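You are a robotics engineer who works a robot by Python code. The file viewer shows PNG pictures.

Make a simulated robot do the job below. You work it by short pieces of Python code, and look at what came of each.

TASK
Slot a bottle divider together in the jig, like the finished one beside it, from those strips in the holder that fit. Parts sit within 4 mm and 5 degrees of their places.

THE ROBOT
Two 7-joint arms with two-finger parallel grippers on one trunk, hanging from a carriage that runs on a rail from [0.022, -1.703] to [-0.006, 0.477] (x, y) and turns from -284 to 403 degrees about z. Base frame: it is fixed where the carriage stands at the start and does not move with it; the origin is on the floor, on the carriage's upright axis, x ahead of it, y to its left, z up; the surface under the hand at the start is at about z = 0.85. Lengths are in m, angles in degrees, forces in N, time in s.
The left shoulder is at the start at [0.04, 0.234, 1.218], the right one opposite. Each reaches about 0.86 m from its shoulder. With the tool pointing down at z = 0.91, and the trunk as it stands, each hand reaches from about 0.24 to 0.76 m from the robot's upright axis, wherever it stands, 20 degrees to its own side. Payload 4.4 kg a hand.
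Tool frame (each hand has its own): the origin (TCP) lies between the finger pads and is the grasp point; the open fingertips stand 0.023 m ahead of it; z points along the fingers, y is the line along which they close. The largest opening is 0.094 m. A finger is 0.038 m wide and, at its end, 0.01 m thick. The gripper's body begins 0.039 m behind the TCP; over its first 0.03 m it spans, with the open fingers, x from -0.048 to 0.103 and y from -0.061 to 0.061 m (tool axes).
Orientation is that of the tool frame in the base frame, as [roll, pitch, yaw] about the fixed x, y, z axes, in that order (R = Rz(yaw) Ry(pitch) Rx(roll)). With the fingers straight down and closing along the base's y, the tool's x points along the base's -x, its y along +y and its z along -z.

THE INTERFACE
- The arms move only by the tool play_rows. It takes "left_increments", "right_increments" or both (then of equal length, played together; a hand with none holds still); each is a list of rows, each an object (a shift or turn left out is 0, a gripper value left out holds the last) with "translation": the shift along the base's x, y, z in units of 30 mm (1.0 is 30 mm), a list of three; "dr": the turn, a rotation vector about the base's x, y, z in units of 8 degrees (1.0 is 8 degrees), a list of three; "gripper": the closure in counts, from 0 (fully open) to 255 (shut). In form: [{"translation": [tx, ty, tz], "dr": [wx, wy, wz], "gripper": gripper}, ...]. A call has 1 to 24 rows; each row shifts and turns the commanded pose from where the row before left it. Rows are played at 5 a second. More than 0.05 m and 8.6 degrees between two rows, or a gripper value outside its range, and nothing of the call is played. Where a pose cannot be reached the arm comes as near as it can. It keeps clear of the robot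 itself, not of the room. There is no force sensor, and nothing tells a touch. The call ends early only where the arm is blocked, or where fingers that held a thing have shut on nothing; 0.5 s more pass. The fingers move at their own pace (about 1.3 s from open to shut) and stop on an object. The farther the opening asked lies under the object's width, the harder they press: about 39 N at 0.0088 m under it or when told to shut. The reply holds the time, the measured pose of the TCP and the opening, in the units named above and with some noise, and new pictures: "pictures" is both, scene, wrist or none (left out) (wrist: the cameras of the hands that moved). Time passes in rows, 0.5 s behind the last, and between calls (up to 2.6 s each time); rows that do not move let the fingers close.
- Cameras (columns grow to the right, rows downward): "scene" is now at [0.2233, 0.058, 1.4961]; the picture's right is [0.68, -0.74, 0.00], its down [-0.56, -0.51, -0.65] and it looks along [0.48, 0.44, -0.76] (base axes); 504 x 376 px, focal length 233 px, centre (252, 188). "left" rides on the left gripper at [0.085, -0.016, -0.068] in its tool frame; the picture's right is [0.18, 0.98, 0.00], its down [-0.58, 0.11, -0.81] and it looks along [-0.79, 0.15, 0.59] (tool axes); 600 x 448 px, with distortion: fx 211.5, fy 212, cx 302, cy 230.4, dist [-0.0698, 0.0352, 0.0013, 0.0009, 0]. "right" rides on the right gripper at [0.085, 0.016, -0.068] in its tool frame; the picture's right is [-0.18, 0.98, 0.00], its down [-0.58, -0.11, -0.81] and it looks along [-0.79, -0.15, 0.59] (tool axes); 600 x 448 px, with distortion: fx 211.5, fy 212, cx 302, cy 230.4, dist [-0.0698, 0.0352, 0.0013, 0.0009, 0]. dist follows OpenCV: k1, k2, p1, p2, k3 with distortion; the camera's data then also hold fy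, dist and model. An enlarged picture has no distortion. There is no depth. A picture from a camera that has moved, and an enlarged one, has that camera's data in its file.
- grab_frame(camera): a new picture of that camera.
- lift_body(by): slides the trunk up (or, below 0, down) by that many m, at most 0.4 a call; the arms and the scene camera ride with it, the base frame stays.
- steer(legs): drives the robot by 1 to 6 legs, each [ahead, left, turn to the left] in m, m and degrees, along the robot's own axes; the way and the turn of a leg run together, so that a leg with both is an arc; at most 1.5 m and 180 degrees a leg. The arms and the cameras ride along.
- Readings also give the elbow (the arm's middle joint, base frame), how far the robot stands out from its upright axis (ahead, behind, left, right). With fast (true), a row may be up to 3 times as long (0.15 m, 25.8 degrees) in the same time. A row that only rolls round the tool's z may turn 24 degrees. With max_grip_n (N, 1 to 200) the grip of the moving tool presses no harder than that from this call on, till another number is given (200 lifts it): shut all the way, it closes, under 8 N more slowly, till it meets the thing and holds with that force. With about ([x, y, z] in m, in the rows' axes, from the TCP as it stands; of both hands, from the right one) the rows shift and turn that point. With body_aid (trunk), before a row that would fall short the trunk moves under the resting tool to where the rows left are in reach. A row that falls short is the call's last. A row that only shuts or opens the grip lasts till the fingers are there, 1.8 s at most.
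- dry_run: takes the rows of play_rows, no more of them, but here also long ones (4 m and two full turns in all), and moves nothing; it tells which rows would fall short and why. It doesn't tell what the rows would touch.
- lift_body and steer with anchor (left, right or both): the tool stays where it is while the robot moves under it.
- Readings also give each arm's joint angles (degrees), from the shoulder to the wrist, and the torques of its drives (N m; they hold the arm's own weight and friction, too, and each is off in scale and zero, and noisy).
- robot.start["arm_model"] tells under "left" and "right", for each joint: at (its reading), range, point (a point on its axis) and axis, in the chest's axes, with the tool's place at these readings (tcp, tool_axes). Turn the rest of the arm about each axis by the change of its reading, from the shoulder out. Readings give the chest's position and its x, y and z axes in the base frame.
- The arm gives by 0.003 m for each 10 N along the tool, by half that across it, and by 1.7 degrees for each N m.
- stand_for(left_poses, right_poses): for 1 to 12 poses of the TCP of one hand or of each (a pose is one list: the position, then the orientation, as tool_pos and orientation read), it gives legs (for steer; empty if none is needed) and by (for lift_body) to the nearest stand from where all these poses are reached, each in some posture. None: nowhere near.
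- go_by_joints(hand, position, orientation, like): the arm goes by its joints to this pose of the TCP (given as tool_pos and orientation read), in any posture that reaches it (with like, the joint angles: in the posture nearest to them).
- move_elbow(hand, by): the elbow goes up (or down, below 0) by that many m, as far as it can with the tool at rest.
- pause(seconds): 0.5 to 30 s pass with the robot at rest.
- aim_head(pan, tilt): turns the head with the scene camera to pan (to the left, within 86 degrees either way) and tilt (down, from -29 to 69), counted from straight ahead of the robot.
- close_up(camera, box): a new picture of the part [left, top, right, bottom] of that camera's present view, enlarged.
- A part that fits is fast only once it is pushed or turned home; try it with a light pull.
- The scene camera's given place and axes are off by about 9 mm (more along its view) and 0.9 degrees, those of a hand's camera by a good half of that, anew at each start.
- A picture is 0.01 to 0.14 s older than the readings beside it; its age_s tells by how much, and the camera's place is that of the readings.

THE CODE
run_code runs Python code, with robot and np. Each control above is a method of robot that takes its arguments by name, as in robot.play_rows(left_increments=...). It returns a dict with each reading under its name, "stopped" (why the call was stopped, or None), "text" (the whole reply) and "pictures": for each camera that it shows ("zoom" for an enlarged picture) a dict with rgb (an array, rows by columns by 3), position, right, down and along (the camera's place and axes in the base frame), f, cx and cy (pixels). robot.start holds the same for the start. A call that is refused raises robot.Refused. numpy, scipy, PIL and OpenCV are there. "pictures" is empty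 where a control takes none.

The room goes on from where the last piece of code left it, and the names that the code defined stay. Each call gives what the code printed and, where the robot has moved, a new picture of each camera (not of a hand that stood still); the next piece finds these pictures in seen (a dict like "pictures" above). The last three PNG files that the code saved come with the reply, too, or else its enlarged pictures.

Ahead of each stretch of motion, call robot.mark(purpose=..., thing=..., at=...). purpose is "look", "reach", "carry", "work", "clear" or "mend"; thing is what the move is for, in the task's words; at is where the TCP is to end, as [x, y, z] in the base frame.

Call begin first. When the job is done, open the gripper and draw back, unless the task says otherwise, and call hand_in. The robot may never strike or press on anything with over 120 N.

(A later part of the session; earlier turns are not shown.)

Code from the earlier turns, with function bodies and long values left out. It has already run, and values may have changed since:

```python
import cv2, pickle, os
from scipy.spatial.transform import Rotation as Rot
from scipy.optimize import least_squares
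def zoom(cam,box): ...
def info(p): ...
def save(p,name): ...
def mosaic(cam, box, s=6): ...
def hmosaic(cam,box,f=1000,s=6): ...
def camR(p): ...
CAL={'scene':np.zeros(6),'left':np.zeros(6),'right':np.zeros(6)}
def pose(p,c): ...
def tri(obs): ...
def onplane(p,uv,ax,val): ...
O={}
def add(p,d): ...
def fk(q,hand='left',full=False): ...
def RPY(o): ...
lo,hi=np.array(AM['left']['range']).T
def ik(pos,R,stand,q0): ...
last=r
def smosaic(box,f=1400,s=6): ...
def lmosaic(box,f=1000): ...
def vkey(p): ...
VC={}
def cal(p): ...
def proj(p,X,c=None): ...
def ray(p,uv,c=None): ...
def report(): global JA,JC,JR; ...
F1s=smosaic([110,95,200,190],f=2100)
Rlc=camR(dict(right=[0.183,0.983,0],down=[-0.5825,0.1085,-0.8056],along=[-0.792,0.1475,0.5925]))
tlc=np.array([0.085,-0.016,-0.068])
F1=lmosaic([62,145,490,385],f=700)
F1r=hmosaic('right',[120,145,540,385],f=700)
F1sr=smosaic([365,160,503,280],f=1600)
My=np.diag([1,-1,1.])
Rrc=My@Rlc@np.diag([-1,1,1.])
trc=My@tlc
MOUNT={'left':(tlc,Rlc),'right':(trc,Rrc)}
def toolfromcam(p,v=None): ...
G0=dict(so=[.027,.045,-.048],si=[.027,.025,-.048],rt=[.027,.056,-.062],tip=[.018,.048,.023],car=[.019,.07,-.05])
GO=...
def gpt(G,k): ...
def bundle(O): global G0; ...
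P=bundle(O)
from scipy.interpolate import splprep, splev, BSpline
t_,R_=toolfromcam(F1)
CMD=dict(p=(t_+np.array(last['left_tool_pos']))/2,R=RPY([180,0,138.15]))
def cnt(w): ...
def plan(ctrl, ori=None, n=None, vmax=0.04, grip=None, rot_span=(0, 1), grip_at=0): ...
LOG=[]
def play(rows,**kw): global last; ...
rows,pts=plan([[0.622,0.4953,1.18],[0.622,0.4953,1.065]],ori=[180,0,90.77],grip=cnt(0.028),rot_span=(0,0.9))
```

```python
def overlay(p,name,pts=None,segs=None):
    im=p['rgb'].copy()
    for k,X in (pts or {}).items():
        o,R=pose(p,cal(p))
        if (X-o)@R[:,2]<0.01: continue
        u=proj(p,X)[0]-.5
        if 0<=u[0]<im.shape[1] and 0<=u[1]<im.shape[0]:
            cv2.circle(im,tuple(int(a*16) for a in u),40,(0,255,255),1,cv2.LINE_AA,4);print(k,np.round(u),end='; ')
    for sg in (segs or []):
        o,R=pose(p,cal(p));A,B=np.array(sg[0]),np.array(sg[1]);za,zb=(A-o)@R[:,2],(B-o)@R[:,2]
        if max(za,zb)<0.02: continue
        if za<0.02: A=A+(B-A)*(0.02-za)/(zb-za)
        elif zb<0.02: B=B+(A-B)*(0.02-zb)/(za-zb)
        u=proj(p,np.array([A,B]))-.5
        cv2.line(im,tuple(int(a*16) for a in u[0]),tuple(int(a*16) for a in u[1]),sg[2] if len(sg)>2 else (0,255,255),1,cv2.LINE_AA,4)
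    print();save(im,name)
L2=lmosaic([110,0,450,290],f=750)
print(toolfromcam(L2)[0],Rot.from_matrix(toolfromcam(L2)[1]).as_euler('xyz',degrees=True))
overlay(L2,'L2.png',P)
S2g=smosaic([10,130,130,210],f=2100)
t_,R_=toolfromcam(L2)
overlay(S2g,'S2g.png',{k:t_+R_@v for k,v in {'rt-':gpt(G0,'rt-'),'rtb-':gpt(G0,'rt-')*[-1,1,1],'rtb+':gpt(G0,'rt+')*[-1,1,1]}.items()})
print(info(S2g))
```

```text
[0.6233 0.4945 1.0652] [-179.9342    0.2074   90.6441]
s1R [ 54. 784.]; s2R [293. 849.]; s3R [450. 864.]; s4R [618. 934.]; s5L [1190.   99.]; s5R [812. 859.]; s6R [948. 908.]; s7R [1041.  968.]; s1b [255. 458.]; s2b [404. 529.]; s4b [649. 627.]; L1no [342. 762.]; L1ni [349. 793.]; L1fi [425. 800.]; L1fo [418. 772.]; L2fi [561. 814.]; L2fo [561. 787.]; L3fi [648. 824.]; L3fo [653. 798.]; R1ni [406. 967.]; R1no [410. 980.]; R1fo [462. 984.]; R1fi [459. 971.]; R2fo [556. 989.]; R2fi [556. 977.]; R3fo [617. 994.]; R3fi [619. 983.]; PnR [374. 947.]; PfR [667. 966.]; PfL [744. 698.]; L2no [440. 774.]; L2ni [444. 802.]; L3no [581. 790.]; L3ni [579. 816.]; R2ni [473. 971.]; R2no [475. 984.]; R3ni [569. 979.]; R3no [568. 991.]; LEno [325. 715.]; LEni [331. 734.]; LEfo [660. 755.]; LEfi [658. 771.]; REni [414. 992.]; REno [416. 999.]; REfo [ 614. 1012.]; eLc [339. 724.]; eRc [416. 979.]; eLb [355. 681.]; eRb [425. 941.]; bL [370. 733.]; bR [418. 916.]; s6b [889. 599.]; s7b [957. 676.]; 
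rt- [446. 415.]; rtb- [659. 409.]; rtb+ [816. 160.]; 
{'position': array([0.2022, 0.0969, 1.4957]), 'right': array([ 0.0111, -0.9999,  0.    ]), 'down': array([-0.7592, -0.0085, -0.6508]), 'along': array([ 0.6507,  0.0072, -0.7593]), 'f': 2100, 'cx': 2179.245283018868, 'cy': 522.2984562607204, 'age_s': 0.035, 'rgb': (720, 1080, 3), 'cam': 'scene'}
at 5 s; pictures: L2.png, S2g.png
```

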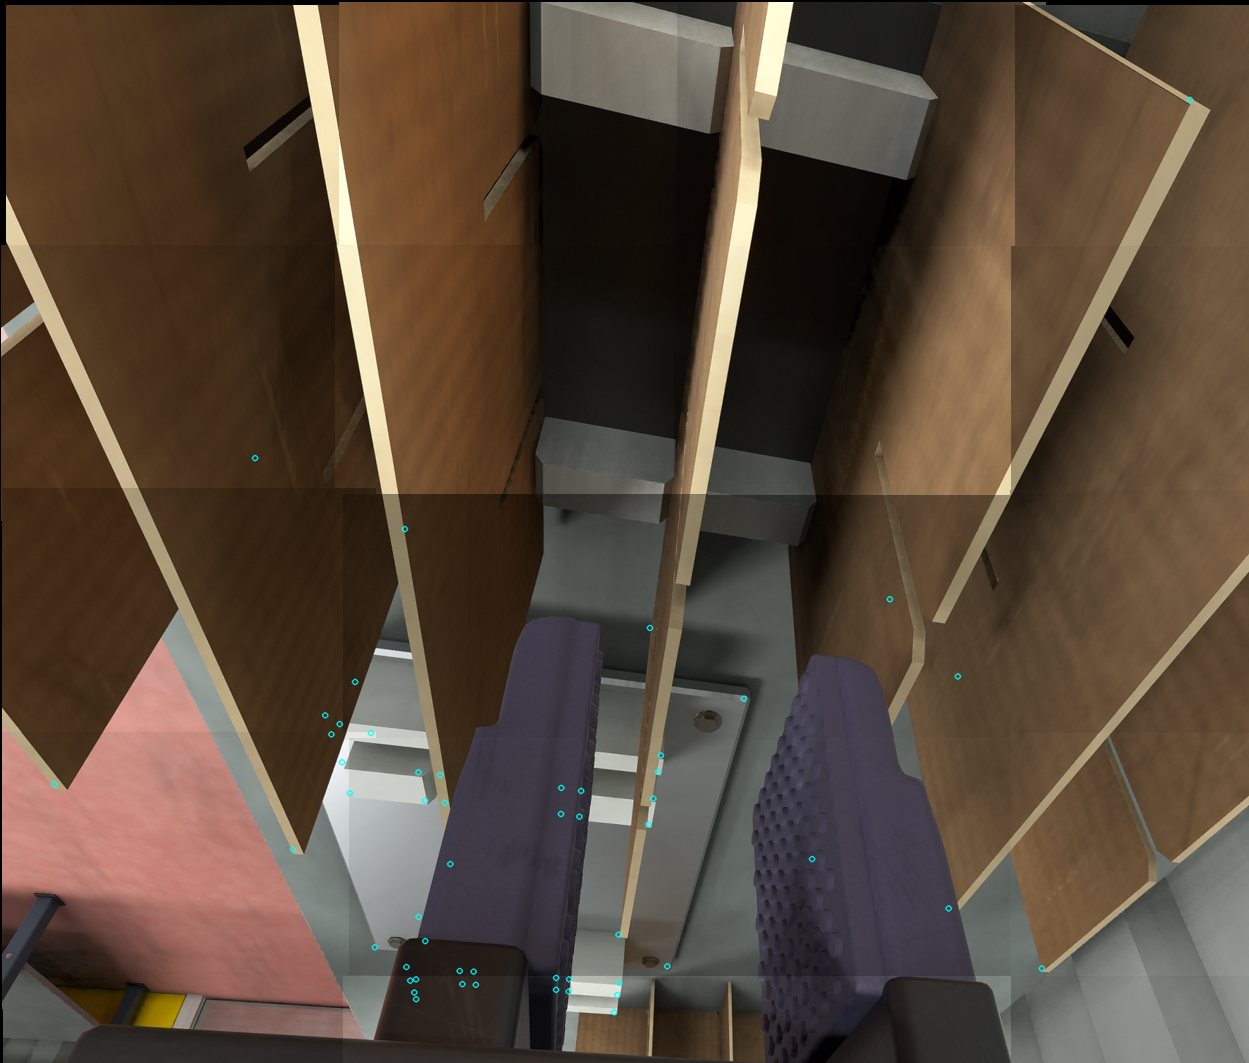

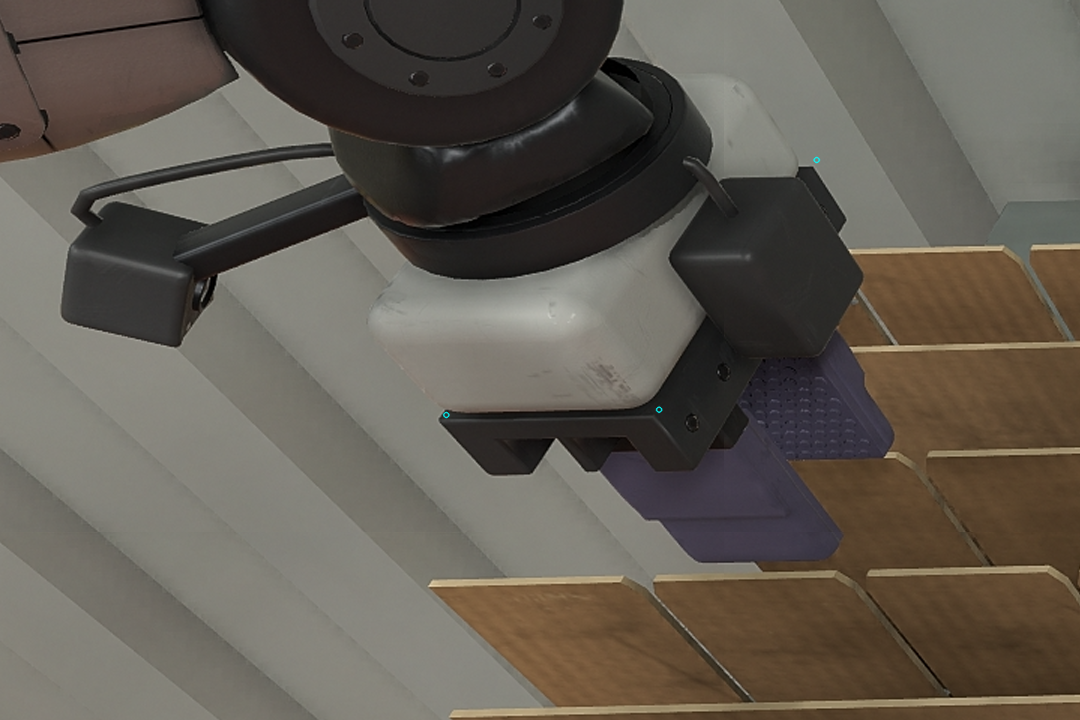

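```python
add(L2,dict(s1R=(65,789),s2R=(298,853),s4R=(623,937),s5L=(1201,106),s7R=(1046,971),PfL=(747,697),L1fi=(424,804),L3fi=(651,826),REfo=(617,1014),PnR=(378,949)))
def gpt(G,k):
    s=1 if k[-1]=='+' else -1;n=k[:-1]
    if n not in G: return np.array(G[n[:-1]])*[-1,s,1]
    return np.array(G[n])*[1,s,1]
GO.append((S2g,L2,{'rt-':(440,419),'sof-':(692,423),'sif-':(724,372)}))
P=bundle(O);print(CAL);print(list(VC.values()));report()
t_,R_=toolfromcam(L2);print('tool',t_,Rot.from_matrix(R_).as_euler('xyz',degrees=True))
top={i:(P[f's{i}L']+P[f's{i}R'])/2 for i in range(1,8)}
hp=(top[7][0]-top[3][0])/4; lean=(hp-(top[3][0]-top[2][0]))/2; print(hp,lean)
SL={i:top[i]+[lean*(1 if i>2 else -1),0,0] for i in top};print(SL)
goal=SL[4]+[-0.0005,0,-0.015]
assert np.linalg.norm(goal-[0.624,0.4953,0.9956])<0.004
robot.mark(purpose='reach',thing='long strip in the holder',at=goal.tolist())
rows,pts=plan([goal],n=4)
rows.append({'gripper':255})
r=play(rows)
```

```text
scene 17 0.61; left 32 0.69; scene 18 0.64; left 10 1.05; left 27 0.91; right 13 0.61; scene 28 1.01; left 31 0.9; scene 37 0.69; 
G left [[1, 0], [0, 1], [0, -1], [1, 0], [-2, -1], [-1, 0], [0, 1], [0, -1], [0, 0], [0, -3], [2, 1], [2, 0]]

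G right [[0, 0], [0, 1], [1, 0], [1, -1], [0, 0], [-1, 0], [-1, -1], [0, 1], [0, -3], [0, 3], [0, 1], [1, -2]]

G scene [[0, 0], [0, 1], [1, 0], [1, 0], [-1, 0], [-1, -2], [-1, 0], [1, 0]]

G scene [[0, 0], [0, 1], [0, 0], [0, -1], [0, 0], [-1, 0], [0, 0]]

G scene [[0, 2], [0, -1], [0, -1]]
rms 0.7625537511780296 sd pt [0.0006 0.0005 0.0013] sd left [0.0001 0.0008 0.0007 0.001  0.0011 0.0008]
{'scene': array([-0.0015, -0.0085,  0.0178,  0.0045,  0.0041,  0.0234]), 'left': array([ 0.0036, -0.0037,  0.0048, -0.0003, -0.0036,  0.0102]), 'right': array([-0.0029, -0.0033,  0.0024, -0.0007, -0.0087,  0.0061])}
[array([ 0.0002, -0.0002,  0.0005, -0.0009,  0.0017, -0.0001]), array([-0.0006,  0.0002, -0.0001,  0.0003, -0.0017,  0.0002]), array([ 0.0002,  0.0001, -0.    ,  0.    ,  0.0003,  0.0005]), array([-0.0001, -0.0003,  0.0004, -0.    ,  0.0001,  0.0002]), array([ 0.    ,  0.0003, -0.0004, -0.0001, -0.0002, -0.    ]), array([ 0.0002,  0.0005, -0.    , -0.0002, -0.    , -0.0001]), array([-0.0006, -0.0006, -0.0002,  0.0004, -0.001 ,  0.001 ]), array([ 0.0001, -0.0001,  0.    ,  0.0001,  0.0002, -0.    ])]
1 [0.4842 0.4933 1.0104] 0.1505 0.84 [-0.0053  0.0006 -0.1496]
2 [0.5322 0.4941 1.0105] 0.1876 0.67 [-0.0052  0.0001 -0.1497]
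3 [0.5723 0.4943 1.0106] 0.187 0.78 [0. 0. 0.]
4 [0.6208 0.4951 1.0106] 0.2497 0.63 [ 0.0035  0.0008 -0.151 ]
5 [0.669  0.4957 1.0104] 0.1499 0.67 [0. 0. 0.]
6 [0.7165 0.4962 1.0105] 0.1864 0.83 [ 0.0049  0.0001 -0.1517]
7 [0.765  0.4969 1.0105] 0.2491 0.63 [ 0.0011 -0.0003 -0.1483]
12 jig [0.5683 0.1938 0.8996] 0.7235608367149388
tool [0.6225 0.495  1.0648] [-179.9436    0.1807   90.5639]
0.04816208529865043 0.004014720682829168
{1: array([0.4802, 0.4933, 1.0104]), 2: array([0.5282, 0.4941, 1.0105]), 3: array([0.5764, 0.4943, 1.0106]), 4: array([0.6248, 0.4951, 1.0106]), 5: array([0.673 , 0.4957, 1.0104]), 6: array([0.7206, 0.4962, 1.0105]), 7: array([0.769 , 0.4969, 1.0105])}
t 7.1 stopped None cmd [0.6243 0.4951 0.9956] pos [0.6243, 0.495, 0.9965] err mm [-0.  -0.1  0.9] ori [-179.8, 0.3, 90.5] w 0.002
   q [42.8, 110.1, -68.3, 107.0, 98.4, -63.4, -49.6] tau [2.97, 12.8, 6.32, -0.91, -0.06, -0.08, 0.07] chest [-0.0026, 0.2031, 1.2172] elbow [0.3797, 0.6585, 1.3009]
at 7 s; pictures: scene, left
```

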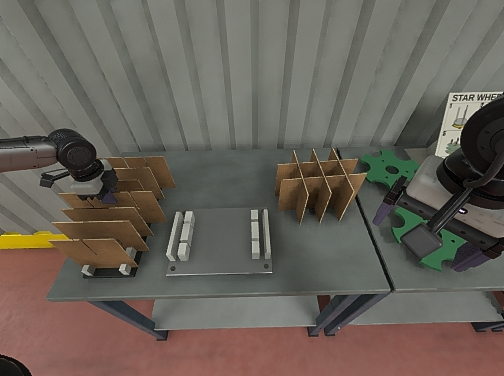

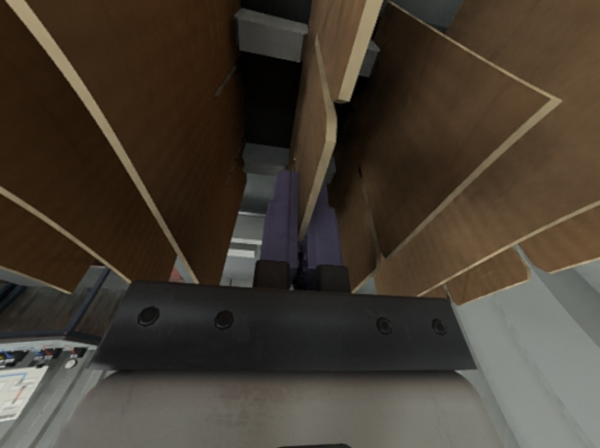

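```python
PITCH=0.0633
gfar=JC+JR@[PITCH/2,0,0];gnear=JC+JR@[-PITCH/2,0,0]
print(gfar,gnear,np.mean([P[a+b] for a in 'LR' for b in ('2fi','2fo','3ni','3no')],0),np.mean([P[a+b] for a in 'LR' for b in ('1fi','1fo','2ni','2no')],0))
p0=CMD['p'].copy()
robot.mark(purpose='carry',thing='first long strip to the far groove of the jig',at=[gfar[0],gfar[1],0.9956])
rows,pts=plan([p0+[0,0,0.085],p0+[0,-0.09,0.085],[gfar[0],gfar[1],1.085],[gfar[0],gfar[1],1.046]],vmax=0.04)
print(len(rows));print(pts)
r=play(rows)
```

```text
[0.6    0.1942 0.8996] [0.5367 0.1934 0.8996] [0.6001 0.1942 0.8995] [0.5365 0.1934 0.8996]
13
[[0.6243 0.4951 0.9956]
 [0.6243 0.495  1.0016]
 [0.6243 0.494  1.0195]
 [0.6243 0.4882 1.0489]
 [0.6243 0.4643 1.078 ]
 [0.6236 0.4256 1.0807]
 [0.621  0.3867 1.0812]
 [0.6174 0.3479 1.0818]
 [0.6132 0.3092 1.0826]
 [0.6088 0.2705 1.0825]
 [0.6043 0.232  1.0779]
 [0.6012 0.2047 1.0665]
 [0.6    0.1949 1.0519]
 [0.6    0.1942 1.046 ]]
t 10.1 stopped None cmd [0.6    0.1942 1.046 ] pos [0.6004, 0.1944, 1.0455] err mm [ 0.4  0.2 -0.5] ori [-179.8, 0.3, 90.5] w 0.0018
   q [50.4, 65.8, -42.3, 112.0, 79.7, -105.1, -9.3] tau [12.75, 7.91, 6.72, 2.36, 0.01, -0.12, 0.02] chest [-0.0032, 0.2027, 1.2198] elbow [0.5159, 0.5006, 1.1263]
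at 10 s; pictures: scene, left
```

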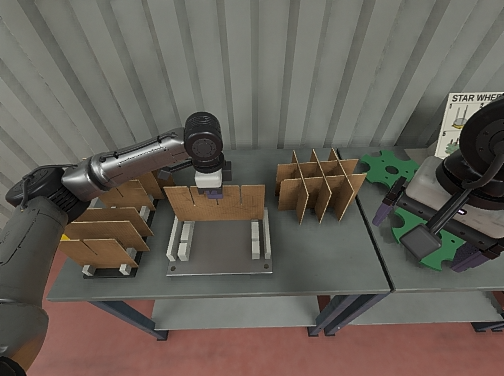

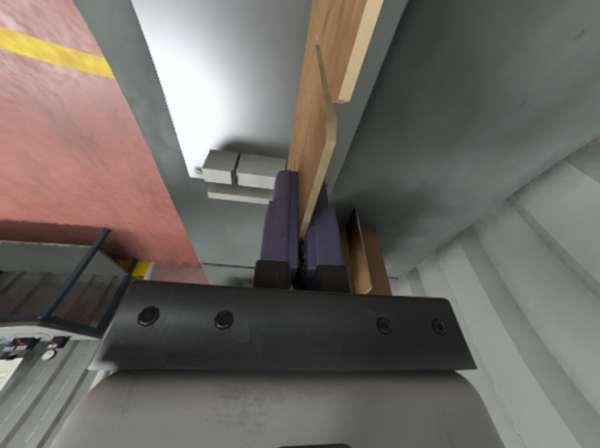

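```python
TH=0.0032;HH=0.150;LL=0.2495;LC=0.187
def strip_segs(c,R,L,slots,up,face=-1,col=(0,255,255)):
    # c: centre of top edge; R columns: normal, length, up
    f=lambda y,z:c+R@[face*TH/2,y,z]
    S=[(f(-L/2,0),f(L/2,0)),(f(-L/2,-HH),f(L/2,-HH)),(f(-L/2,0),f(-L/2,-HH)),(f(L/2,0),f(L/2,-HH))]
    for s in slots:
        for e in(-.002,.002): S.append((f(s+e,-HH/2),f(s+e,0 if up else -HH)))
    return [s+(col,) for s in S]
S3=smosaic([155,172,280,268],f=2200)
L3=lmosaic([180,0,400,250],f=800)
print(toolfromcam(L3)[0],Rot.from_matrix(toolfromcam(L3)[1]).as_euler('xyz',degrees=True))
JP={k:v for k,v in P.items() if k[0]!='s'}
c=CMD['p']+[0,0,0.015]
cs={n:c+JR@[-TH/2,y,z] for n,y,z in[('TL',LL/2,0),('TR',-LL/2,0),('BL',LL/2,-HH),('BR',-LL/2,-HH)]}
overlay(S3,'S3.png',{**JP,**cs})
overlay(L3,'L3.png',JP,strip_segs(c,JR,LL,[-PITCH,0,PITCH],True))
rows,pts=plan([[gfar[0],gfar[1],0.996]],n=6)
print(robot.dry_run(left_increments=rows))
```

```text
[0.6001 0.1947 1.0449] [-179.9221    0.2793   90.6438]
L1no [213. 780.]; L1ni [283. 777.]; L1fi [302. 669.]; L1fo [233. 673.]; L2fi [335. 486.]; L2fo [272. 488.]; L3fi [355. 373.]; L3fo [294. 374.]; R1ni [917. 762.]; R1no [985. 760.]; R1fo [982. 652.]; R1fi [915. 654.]; R2fo [972. 470.]; R2fi [910. 471.]; R3fo [968. 358.]; R3fi [908. 359.]; PfR [1056.  336.]; PfL [243. 354.]; L2no [241. 644.]; L2ni [308. 642.]; L3no [277. 462.]; L3ni [340. 461.]; R2ni [913. 627.]; R2no [980. 625.]; R3ni [910. 447.]; R3no [972. 445.]; LEno [107. 782.]; LEni [147. 781.]; LEfo [202. 377.]; LEfi [235. 376.]; REni [1055.  759.]; REno [1091.  757.]; REfo [1060.  355.]; eLc [168. 796.]; eRc [1040.  772.]; eLb [194. 838.]; eRb [1038.  818.]; bL [313. 835.]; bR [919. 821.]; TL [ 72. 145.]; TR [1033.  121.]; BL [218. 461.]; BR [1020.  441.]; 
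R1ni [ 91. 661.]; R1no [103. 710.]; R1fo [211. 724.]; R1fi [205. 677.]; R2fo [399. 746.]; R2fi [404. 703.]; R3fo [519. 763.]; R3fi [531. 721.]; PnR [ 44. 695.]; PfR [588. 760.]; R2ni [234. 679.]; R2no [238. 727.]; R3ni [431. 708.]; R3no [424. 751.]; REni [114. 753.]; REno [119. 775.]; REfo [502. 820.]; eRc [118. 729.]; eRb [139. 674.]; bR [121. 590.]; 
{'stopped': None, 'text': 'every row is in reach', 'every row is in reach': '', 'pictures': {}}
at 10 s; pictures: scene, S3.png, L3.png
```

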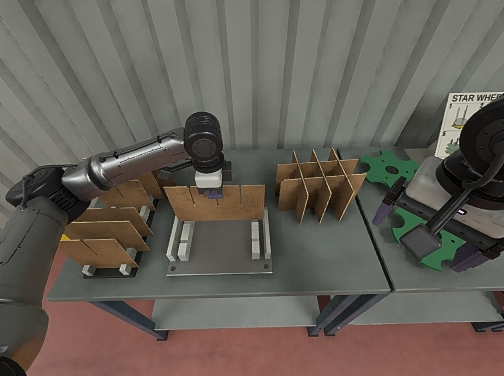

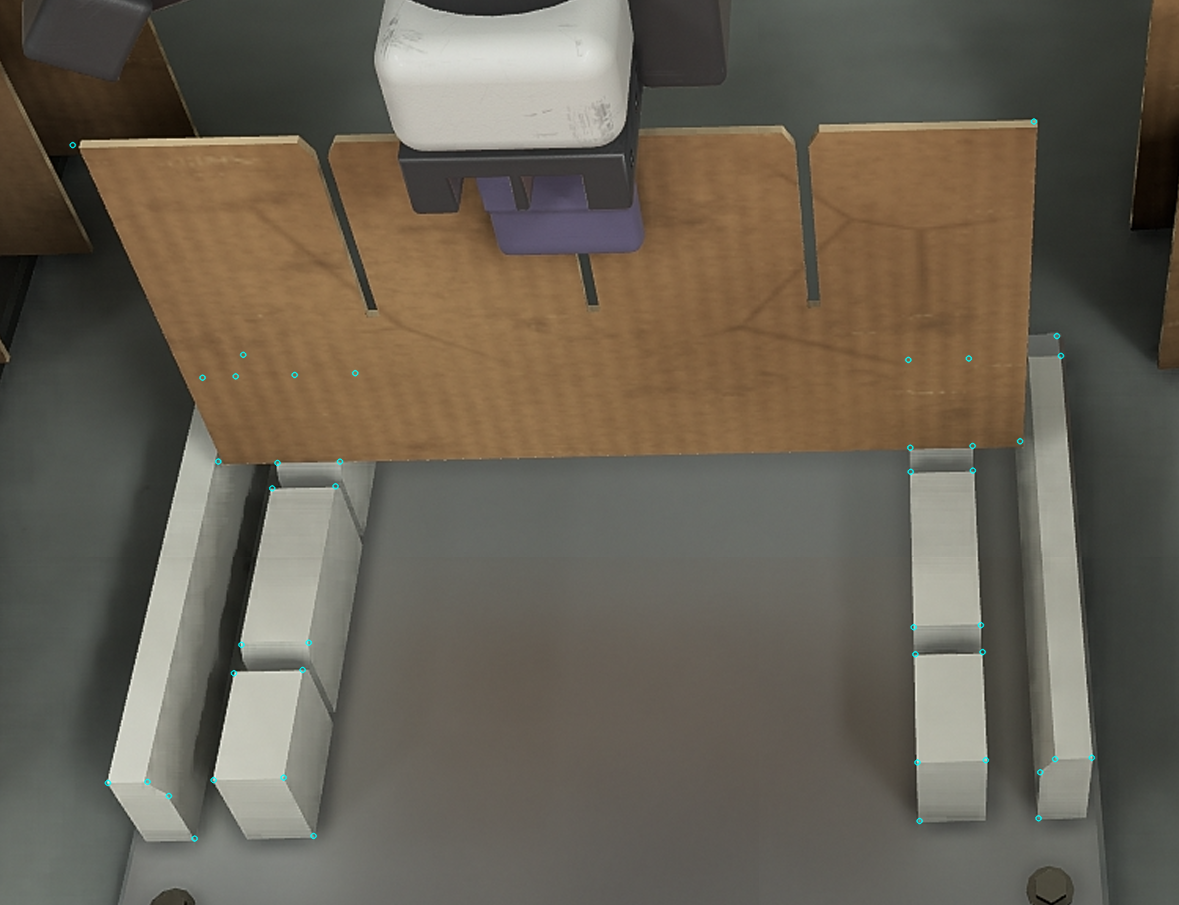

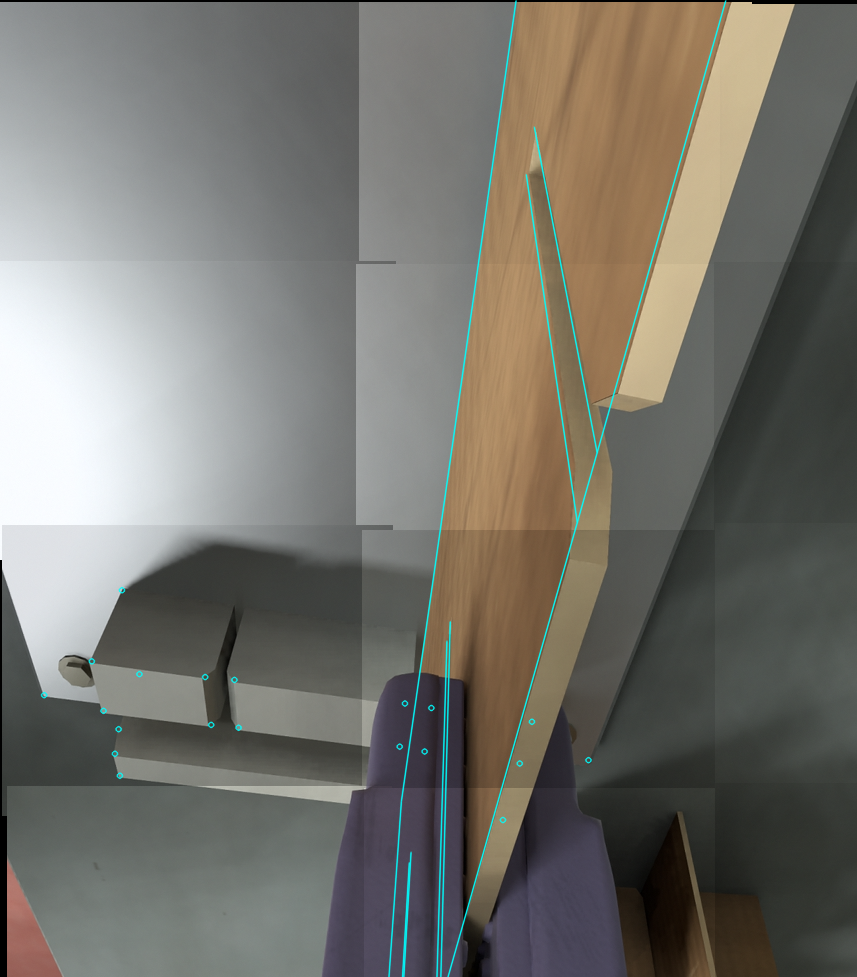

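```python
from scipy.optimize import minimize
mid=(lo+hi)/2;rg=(hi-lo)/2
def ikc(pos,R,z,q0,pw=2,norm=True):
    Rc=RPY([0,0,-41.85]);c=np.array([-0.0026,0.203,z]);p=Rc.T@(np.array(pos)-c);Rt=Rc.T@R
    def con(q):
        a,b=fk(q*57.3);return np.r_[(a-p)*3,Rot.from_matrix(b@Rt.T).as_rotvec()]
    s=minimize(lambda q:np.sum(np.abs((q*57.3-mid)/(rg if norm else 100))**pw),np.array(q0)/57.3,constraints={'type':'eq','fun':con},bounds=list(zip(lo/57.3,hi/57.3)),method='SLSQP')
    q=s.x*57.3;return np.round(q),c+Rc@fk(q,full=True)[2][3]
for p_,R_,rd in LOG:
    print(rd['left_joint angles'],rd['left_elbow'])
    for pw,nm in[(2,True),(2,False),(4,True)]: print('    ',pw,nm,*ikc(p_,R_,1.218,rd['left_joint angles'],pw,nm))
for z in(1.218,1.30,1.37):
    print(z)
    for ps in [[0.6,0.194,0.996,90.7],[0.537,0.194,0.996,90.7],[0.568,0.257,0.996,180.7],[0.568,0.13,0.996,180.7],[0.769,0.497,0.996,90.7]]:
        print('   ',ps,*ikc(ps[:3],RPY([180,0,ps[3]]),z,last['left_joint angles']))
```

```text
[45.4, 114.1, -61.3, 108.3, 102.5, -72.5, -50.8] [0.357, 0.6666, 1.3173]
     2 True [ 42. 115. -60. 108. 103. -71. -51.] [0.3604 0.6638 1.3277]
     2 False [ 42. 115. -60. 108. 103. -71. -51.] [0.3602 0.6645 1.3261]
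     4 True [ 42. 115. -60. 108. 103. -71. -51.] [0.3604 0.6637 1.3279]
[42.8, 110.1, -68.3, 107.0, 98.4, -63.4, -49.6] [0.3797, 0.6585, 1.3009]
     2 True [ 35. 111. -64. 107. 100. -60. -50.] [0.3848 0.6532 1.3145]
     2 False [ 35. 111. -64. 107. 100. -60. -50.] [0.3852 0.6526 1.3157]
     4 True [ 35. 111. -64. 107. 100. -60. -50.] [0.3848 0.6533 1.3144]
[50.4, 65.8, -42.3, 112.0, 79.7, -105.1, -9.3] [0.5159, 0.5006, 1.1263]
     2 True [  55.   67.  -48.  112.   81. -103.   -9.] [0.518  0.5035 1.1403]
     2 False [  47.   64.  -37.  112.   78. -109.  -10.] [0.5139 0.4945 1.1109]
     4 True [ 80.  72. -80. 112.  87. -92.  -7.] [0.5225 0.5118 1.1981]
1.218
    [0.6, 0.194, 0.996, 90.7] [ 50.  67. -50. 111.  77. -97. -10.] [0.5124 0.5074 1.1252]
    [0.537, 0.194, 0.996, 90.7] [ 48.  69. -52. 123.  78. -96.   1.] [0.5079 0.5184 1.1287]
    [0.568, 0.257, 0.996, 180.7] [ 36.  79. -41. 121.  80. -91.  81.] [0.4811 0.5723 1.1574]
    [0.568, 0.13, 0.996, 180.7] [  55.   58.  -55.  112.   75. -100.   89.] [0.5286 0.4508 1.1076]
    [0.769, 0.497, 0.996, 90.7] [ 27.  87. -33.  71.  90. -83. -65.] [0.4619 0.6025 1.1977]
1.3
    [0.6, 0.194, 0.996, 90.7] [ 43.  65. -54. 107.  70. -88. -11.] [0.5043 0.506  1.1804]
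    [0.537, 0.194, 0.996, 90.7] [ 41.  67. -56. 119.  69. -87.  -1.] [0.4994 0.5179 1.1835]
    [0.568, 0.257, 0.996, 180.7] [ 30.  76. -46. 117.  72. -82.  80.] [0.4783 0.5668 1.2121]
    [0.568, 0.13, 0.996, 180.7] [ 46.  56. -55. 108.  67. -93.  86.] [0.514  0.4525 1.1526]
    [0.769, 0.497, 0.996, 90.7] [ 20.  81. -31.  67.  87. -76. -66.] [0.466  0.5908 1.2379]
1.37
    [0.6, 0.194, 0.996, 90.7] [ 38.  62. -56. 101.  65. -81. -13.] [0.4971 0.4975 1.2236]
    [0.537, 0.194, 0.996, 90.7] [ 36.  64. -60. 113.  62. -80.  -2.] [0.492  0.5106 1.2265]
    [0.568, 0.257, 0.996, 180.7] [ 25.  71. -50. 111.  65. -76.  79.] [0.4743 0.5565 1.2501]
    [0.568, 0.13, 0.996, 180.7] [ 39.  53. -55. 102.  61. -87.  83.] [0.4987 0.4481 1.1898]
    [0.769, 0.497, 0.996, 90.7] [ 16.  72. -26.  59.  79. -74. -70.] [0.4654 0.571  1.2545]
at 10 s; pictures: none, as the robot has not moved
```

```python
goal=np.array([gfar[0],gfar[1]+0.0006,0.9945])
robot.mark(purpose='carry',thing='first long strip into the far groove of the jig',at=goal.tolist())
rows,pts=plan([goal+[0,0,0.04],goal],n=7)
r=play(rows)
S4=smosaic([155,172,280,268],f=2200)
c=CMD['p']+[0,0,0.015]
cs={n:c+JR@[-TH/2,y,z] for n,y,z in[('TL',LL/2,0),('TR',-LL/2,0),('BL',LL/2,-HH),('BR',-LL/2,-HH),('BM',0,-HH)]}
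overlay(S4,'S4.png',{**{k:P[k] for k in('L1ni','R1ni','LEno','REno')},**cs})
```

```text
t 11.8 stopped None cmd [0.6    0.1948 0.9945] pos [0.6007, 0.1956, 0.9968] err mm [0.7 0.8 2.3] ori [-179.7, 0.3, 90.5] w 0.0018
   q [45.2, 65.9, -44.1, 111.3, 75.8, -99.2, -10.3] tau [10.19, 7.46, 5.46, 2.06, -0.07, 0.6, 0.02] chest [-0.0027, 0.2029, 1.22] elbow [0.51, 0.5055, 1.1151]
L1ni [284. 780.]; R1ni [918. 765.]; LEno [108. 785.]; REno [1092.  760.]; TL [127. 269.]; TR [1027.  247.]; BL [256. 549.]; BR [1015.  530.]; BM [636. 539.];
at 12 s; pictures: scene, left, S4.png
```

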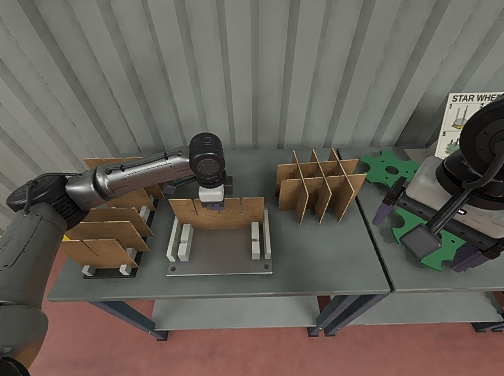

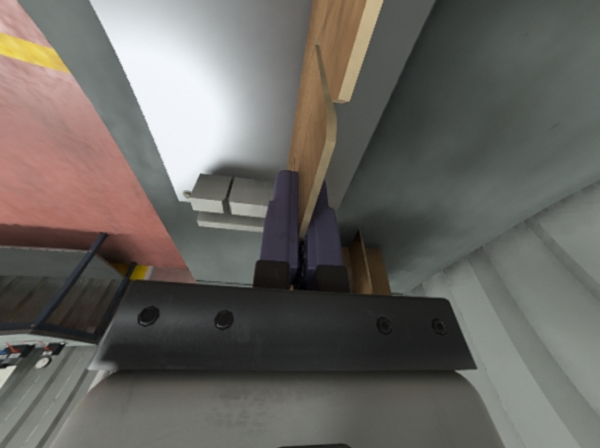

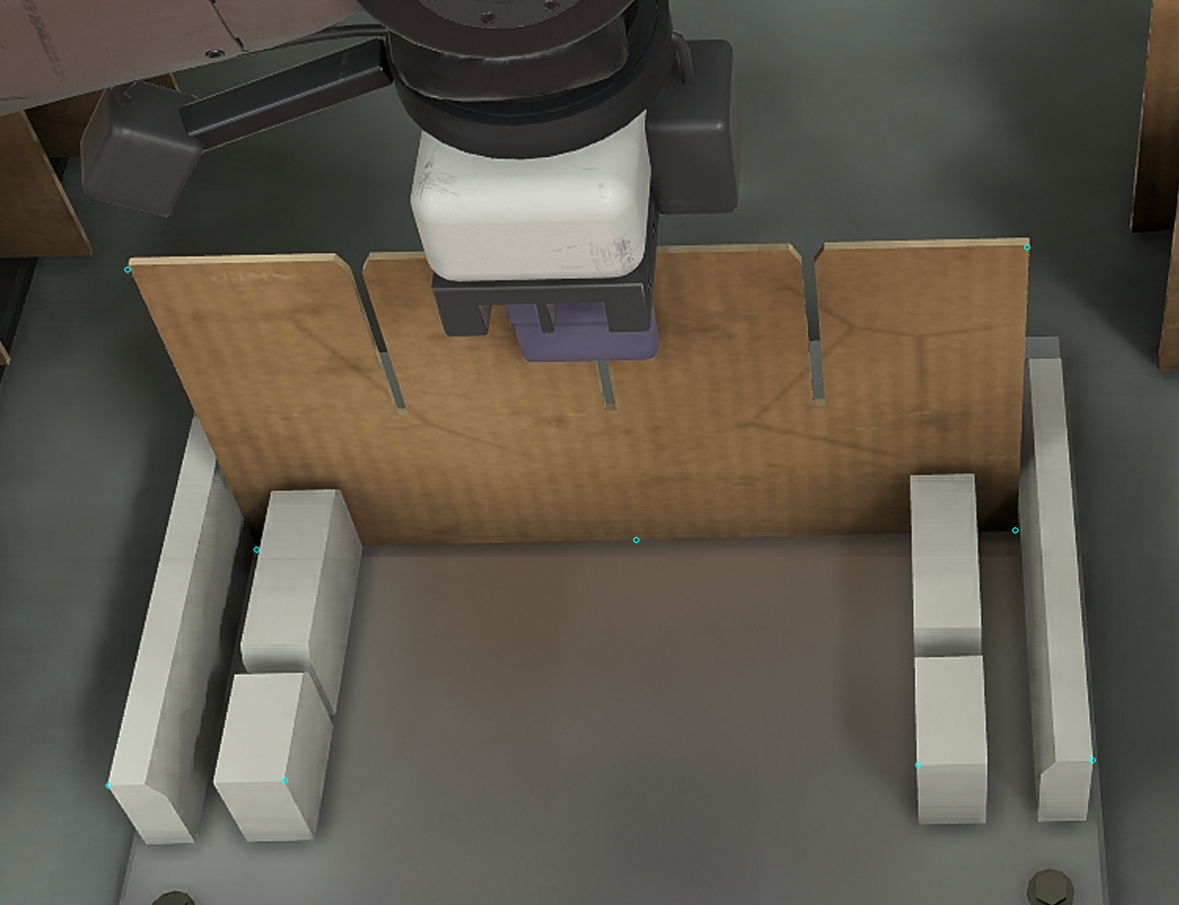

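```python
p0=CMD['p'].copy()
robot.mark(purpose='clear',thing='first long strip in the jig',at=[p0[0],p0[1],1.055])
rows,pts=plan([[p0[0],p0[1],1.055]],n=3)
r=play([{'gripper':cnt(0.028)}]+rows)
assert not r['stopped']
goal=SL[7]+[-0.0008,0,-0.015]
robot.mark(purpose='reach',thing='second long strip in the holder',at=goal.tolist())
rows,pts=plan([[p0[0]+0.01,p0[1]+0.02,1.095],[goal[0]-0.002,goal[1],1.10],[goal[0]-0.002,goal[1],1.035],goal],vmax=0.04,n=16)
print(pts)
r=play(rows+[{'gripper':255}])
```

```text
t 13.6 stopped None cmd [0.6    0.1948 1.055 ] pos [0.5985, 0.1934, 1.0556] err mm [-1.5 -1.4  0.6] ori [-179.7, 0.3, 90.5] w 0.0278
   q [53.5, 66.5, -44.5, 112.0, 81.4, -105.3, -8.7] tau [12.25, 7.72, 6.73, 2.24, -0.01, -0.13, 0.13] chest [-0.0033, 0.2026, 1.2199] elbow [0.5184, 0.4994, 1.1373]
[[0.6    0.1948 1.055 ]
 [0.6011 0.1971 1.0588]
 [0.6057 0.2058 1.0681]
 [0.6153 0.2237 1.0784]
 [0.63   0.2506 1.087 ]
 [0.6473 0.2821 1.0926]
 [0.6649 0.3139 1.0957]
 [0.6825 0.3457 1.0973]
 [0.7001 0.3776 1.0977]
 [0.7178 0.4094 1.097 ]
 [0.7354 0.4412 1.0945]
 [0.7527 0.4726 1.0885]
 [0.7662 0.4969 1.0683]
 [0.7666 0.4969 1.0364]
 [0.7674 0.4969 1.0137]
 [0.768  0.4969 1.    ]
 [0.7682 0.4969 0.9955]]
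t 18.2 stopped None cmd [0.7682 0.4969 0.9955] pos [0.7661, 0.4966, 0.9957] err mm [-2.1 -0.3  0.2] ori [179.8, 0.2, 90.7] w 0.0021
   q [38.0, 88.5, -46.8, 72.1, 91.6, -81.0, -64.4] tau [7.08, 16.07, 6.19, 0.43, 0.08, -0.46, 0.1] chest [-0.003, 0.2026, 1.2199] elbow [0.4588, 0.6039, 1.205]
at 18 s; pictures: scene, left
```

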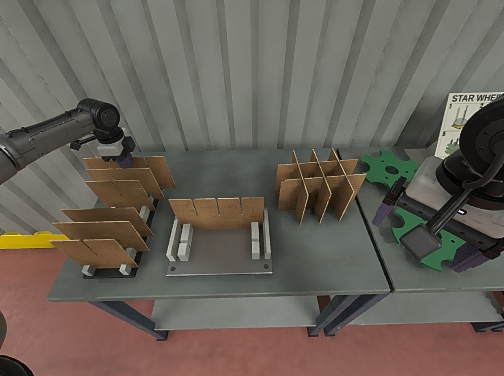

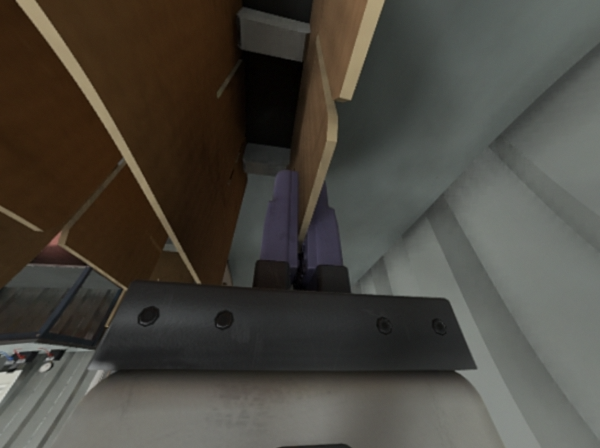

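```python
S5=smosaic([155,172,280,268],f=2200)
c=np.array([gfar[0],gfar[1],1.0105])
cs={n:c+JR@[-TH/2,y,z] for n,y,z in[('TL',LL/2,0),('TR',-LL/2,0),('BM',0,-HH)]}
overlay(S5,'S5.png',{**{k:P[k] for k in('L1ni','R1ni','LEno','REno')},**cs})
p0=CMD['p'].copy();g=gnear+[0,0.0005,0]
robot.mark(purpose='carry',thing='second long strip to the near groove of the jig',at=[g[0],g[1],0.9956])
rows,pts=plan([p0+[0,0,0.09],[p0[0],p0[1]-0.03,1.195],[g[0]+0.05,g[1]+0.06,1.195],[g[0],g[1],1.19],[g[0],g[1],1.11],[g[0],g[1],1.046]],vmax=0.045)
print(len(rows));print(pts)
r=play(rows)
S6=smosaic([150,172,285,272],f=2100)
L6=lmosaic([180,0,400,250],f=800)
print(toolfromcam(L6)[0],Rot.from_matrix(toolfromcam(L6)[1]).as_euler('xyz',degrees=True))
c=CMD['p']+[0,0,0.015]
cs={n:c+JR@[-TH/2,y,z] for n,y,z in[('TL',LL/2,0),('TR',-LL/2,0),('BL',LL/2,-HH),('BR',-LL/2,-HH)]}
overlay(S6,'S6.png',{**{k:P[k] for k in('L1ni','R1ni','LEno','REno')},**cs})
overlay(L6,'L6.png',JP,strip_segs(c,JR,LL,[-PITCH,0,PITCH],True))
```

```text
L1ni [283. 778.]; R1ni [916. 763.]; LEno [107. 783.]; REno [1091.  758.]; TL [127. 265.]; TR [1028.  243.]; BM [636. 536.]; 
20
[[0.7682 0.4969 0.9955]
 [0.7682 0.4969 0.9999]
 [0.7682 0.4968 1.0132]
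 [0.7682 0.4961 1.0355]
 [0.7682 0.4941 1.0665]
 [0.7682 0.4892 1.1062]
 [0.7675 0.4787 1.1492]
 [0.7505 0.4508 1.1779]
 [0.7245 0.417  1.1899]
 [0.6964 0.3829 1.1943]
 [0.6677 0.349  1.195 ]
 [0.6389 0.3152 1.1949]
 [0.6101 0.2813 1.1945]
 [0.5814 0.2474 1.1937]
 [0.553  0.2135 1.1902]
 [0.5369 0.1942 1.1571]
 [0.5367 0.1939 1.1171]
 [0.5367 0.1939 1.086 ]
 [0.5367 0.1939 1.0638]
 [0.5367 0.1939 1.0504]
 [0.5367 0.1939 1.046 ]]
t 22.6 stopped None cmd [0.5367 0.1939 1.046 ] pos [0.5359, 0.1946, 1.0451] err mm [-0.8  0.7 -0.9] ori [179.9, 0.1, 90.7] w 0.0021
   q [69.3, 72.7, -67.9, 124.1, 86.3, -95.1, 2.6] tau [11.06, 4.47, 6.42, 1.43, -0.05, -0.03, 0.1] chest [-0.003, 0.2026, 1.2184] elbow [0.5163, 0.5208, 1.1809]
[0.5363 0.1955 1.0454] [-179.9692    0.2209   90.6428]
L1ni [314. 740.]; R1ni [920. 725.]; LEno [146. 745.]; REno [1086.  721.]; TL [ 52. 324.]; TR [1043.  299.]; BL [211. 613.]; BR [1027.  592.]; 
R1ni [300. 692.]; R1no [299. 738.]; R1fo [399. 751.]; R1fi [404. 707.]; R2fo [575. 771.]; R2fi [590. 731.]; R3fo [687. 787.]; R3fi [708. 748.]; PnR [214. 719.]; PfR [726. 780.]; R2ni [432. 709.]; R2no [424. 754.]; R3ni [614. 735.]; R3no [598. 776.]; REni [300. 778.]; REno [299. 799.]; REfo [658. 840.]; eRc [302. 754.]; eRb [311. 700.]; bR [312. 622.];
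at 23 s; pictures: scene, left, S5.png, S6.png, L6.png
```

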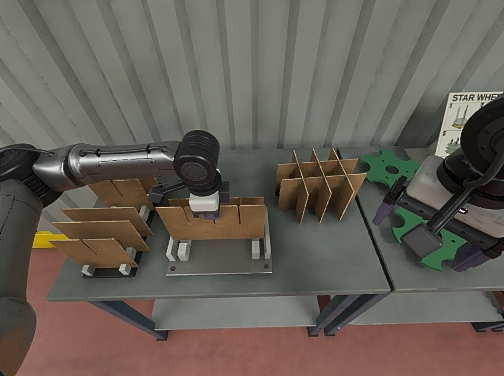

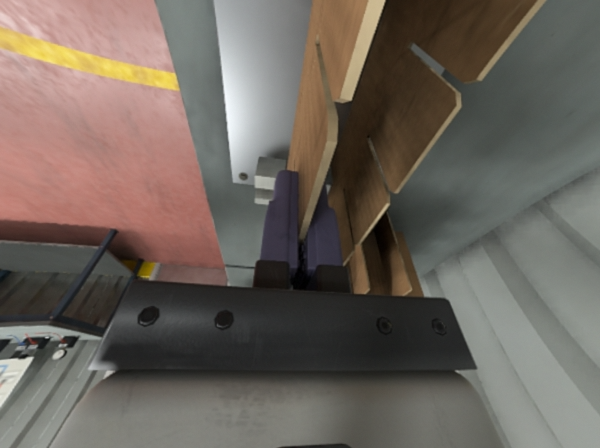

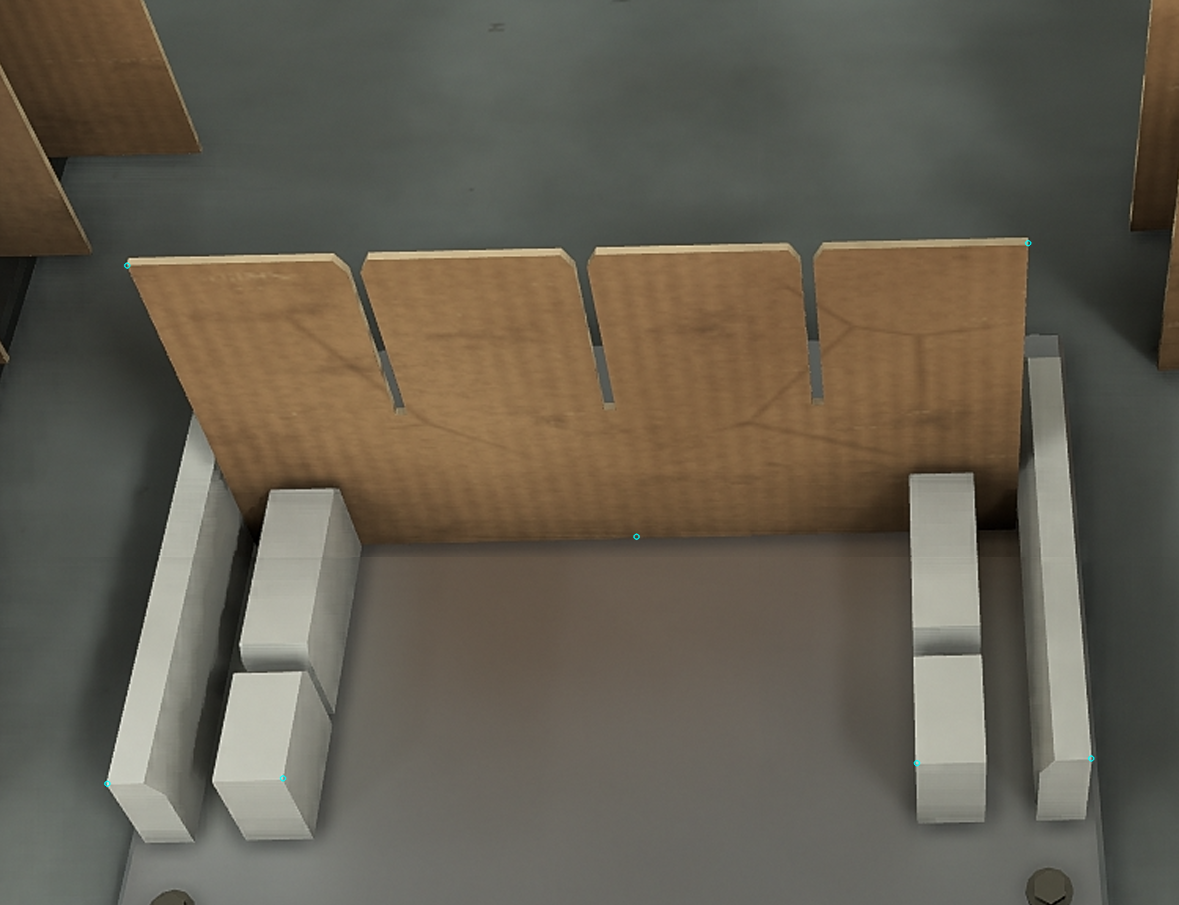

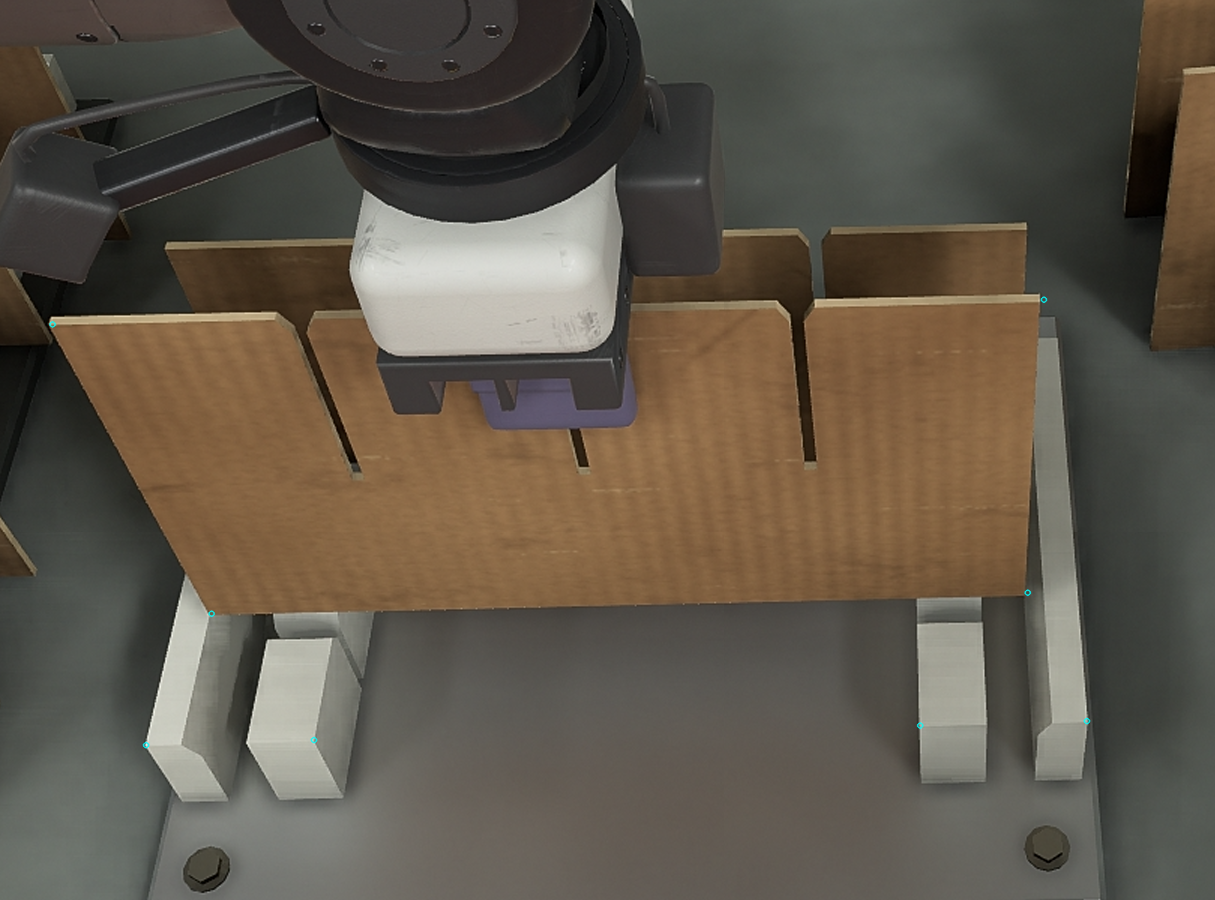

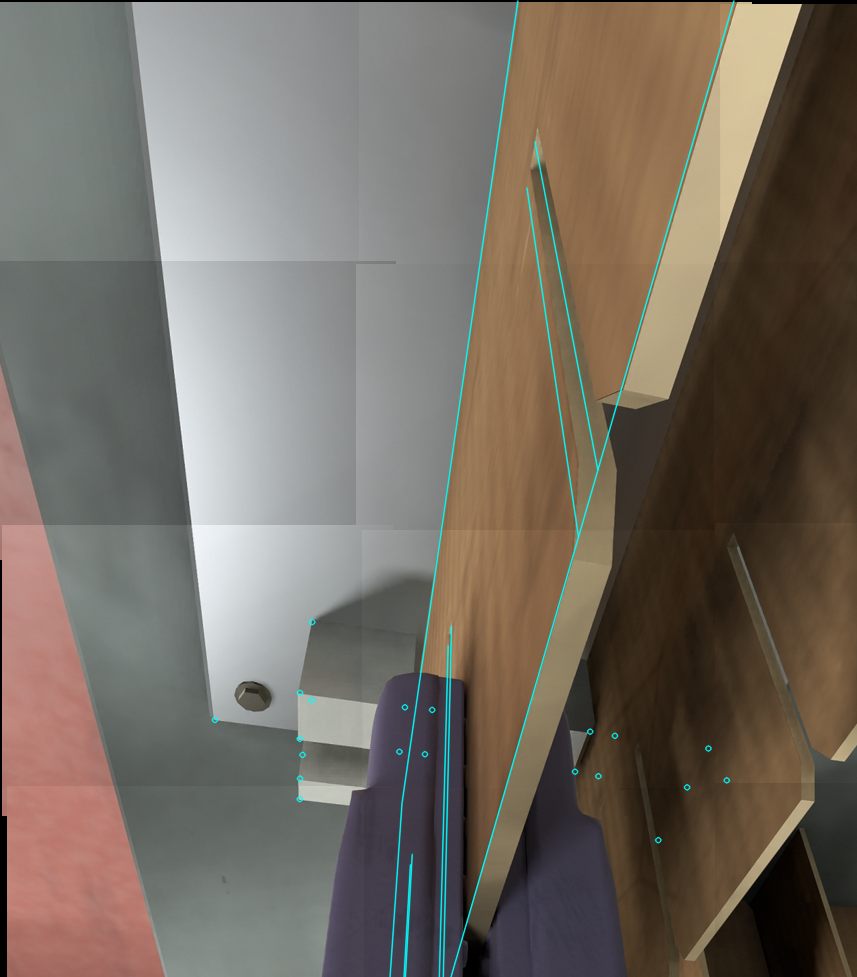

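```python
goal=np.array([gnear[0]+0.0002,gnear[1],0.9947])
robot.mark(purpose='carry',thing='second long strip into the near groove of the jig',at=goal.tolist())
rows,pts=plan([goal+[0,0,0.04],goal],n=6)
r=play(rows)
S7=smosaic([150,172,285,272],f=2100)
c=np.array([gnear[0],gnear[1],1.0105])
cs={n:c+JR@[-TH/2,y,z] for n,y,z in[('TL',LL/2,0),('TR',-LL/2,0),('BM',0,-HH)]}
overlay(S7,'S7.png',{**{k:P[k] for k in('L1ni','R1ni','LEno','REno')},**cs})
```

```text
t 24.2 stopped None cmd [0.5369 0.1934 0.9947] pos [0.5353, 0.1934, 0.9957] err mm [-1.6 -0.   1. ] ori [-180.0, 0.1, 90.7] w 0.0021
   q [63.9, 72.1, -70.5, 123.1, 80.6, -89.6, 2.2] tau [9.71, 4.35, 5.72, 1.51, -0.04, 0.02, 0.01] chest [-0.0029, 0.2025, 1.2185] elbow [0.512, 0.519, 1.1666]
L1ni [314. 741.]; R1ni [920. 726.]; LEno [146. 746.]; REno [1086.  722.]; TL [115. 435.]; TR [1039.  412.]; BM [640. 680.];
at 24 s; pictures: scene, left, S7.png
```

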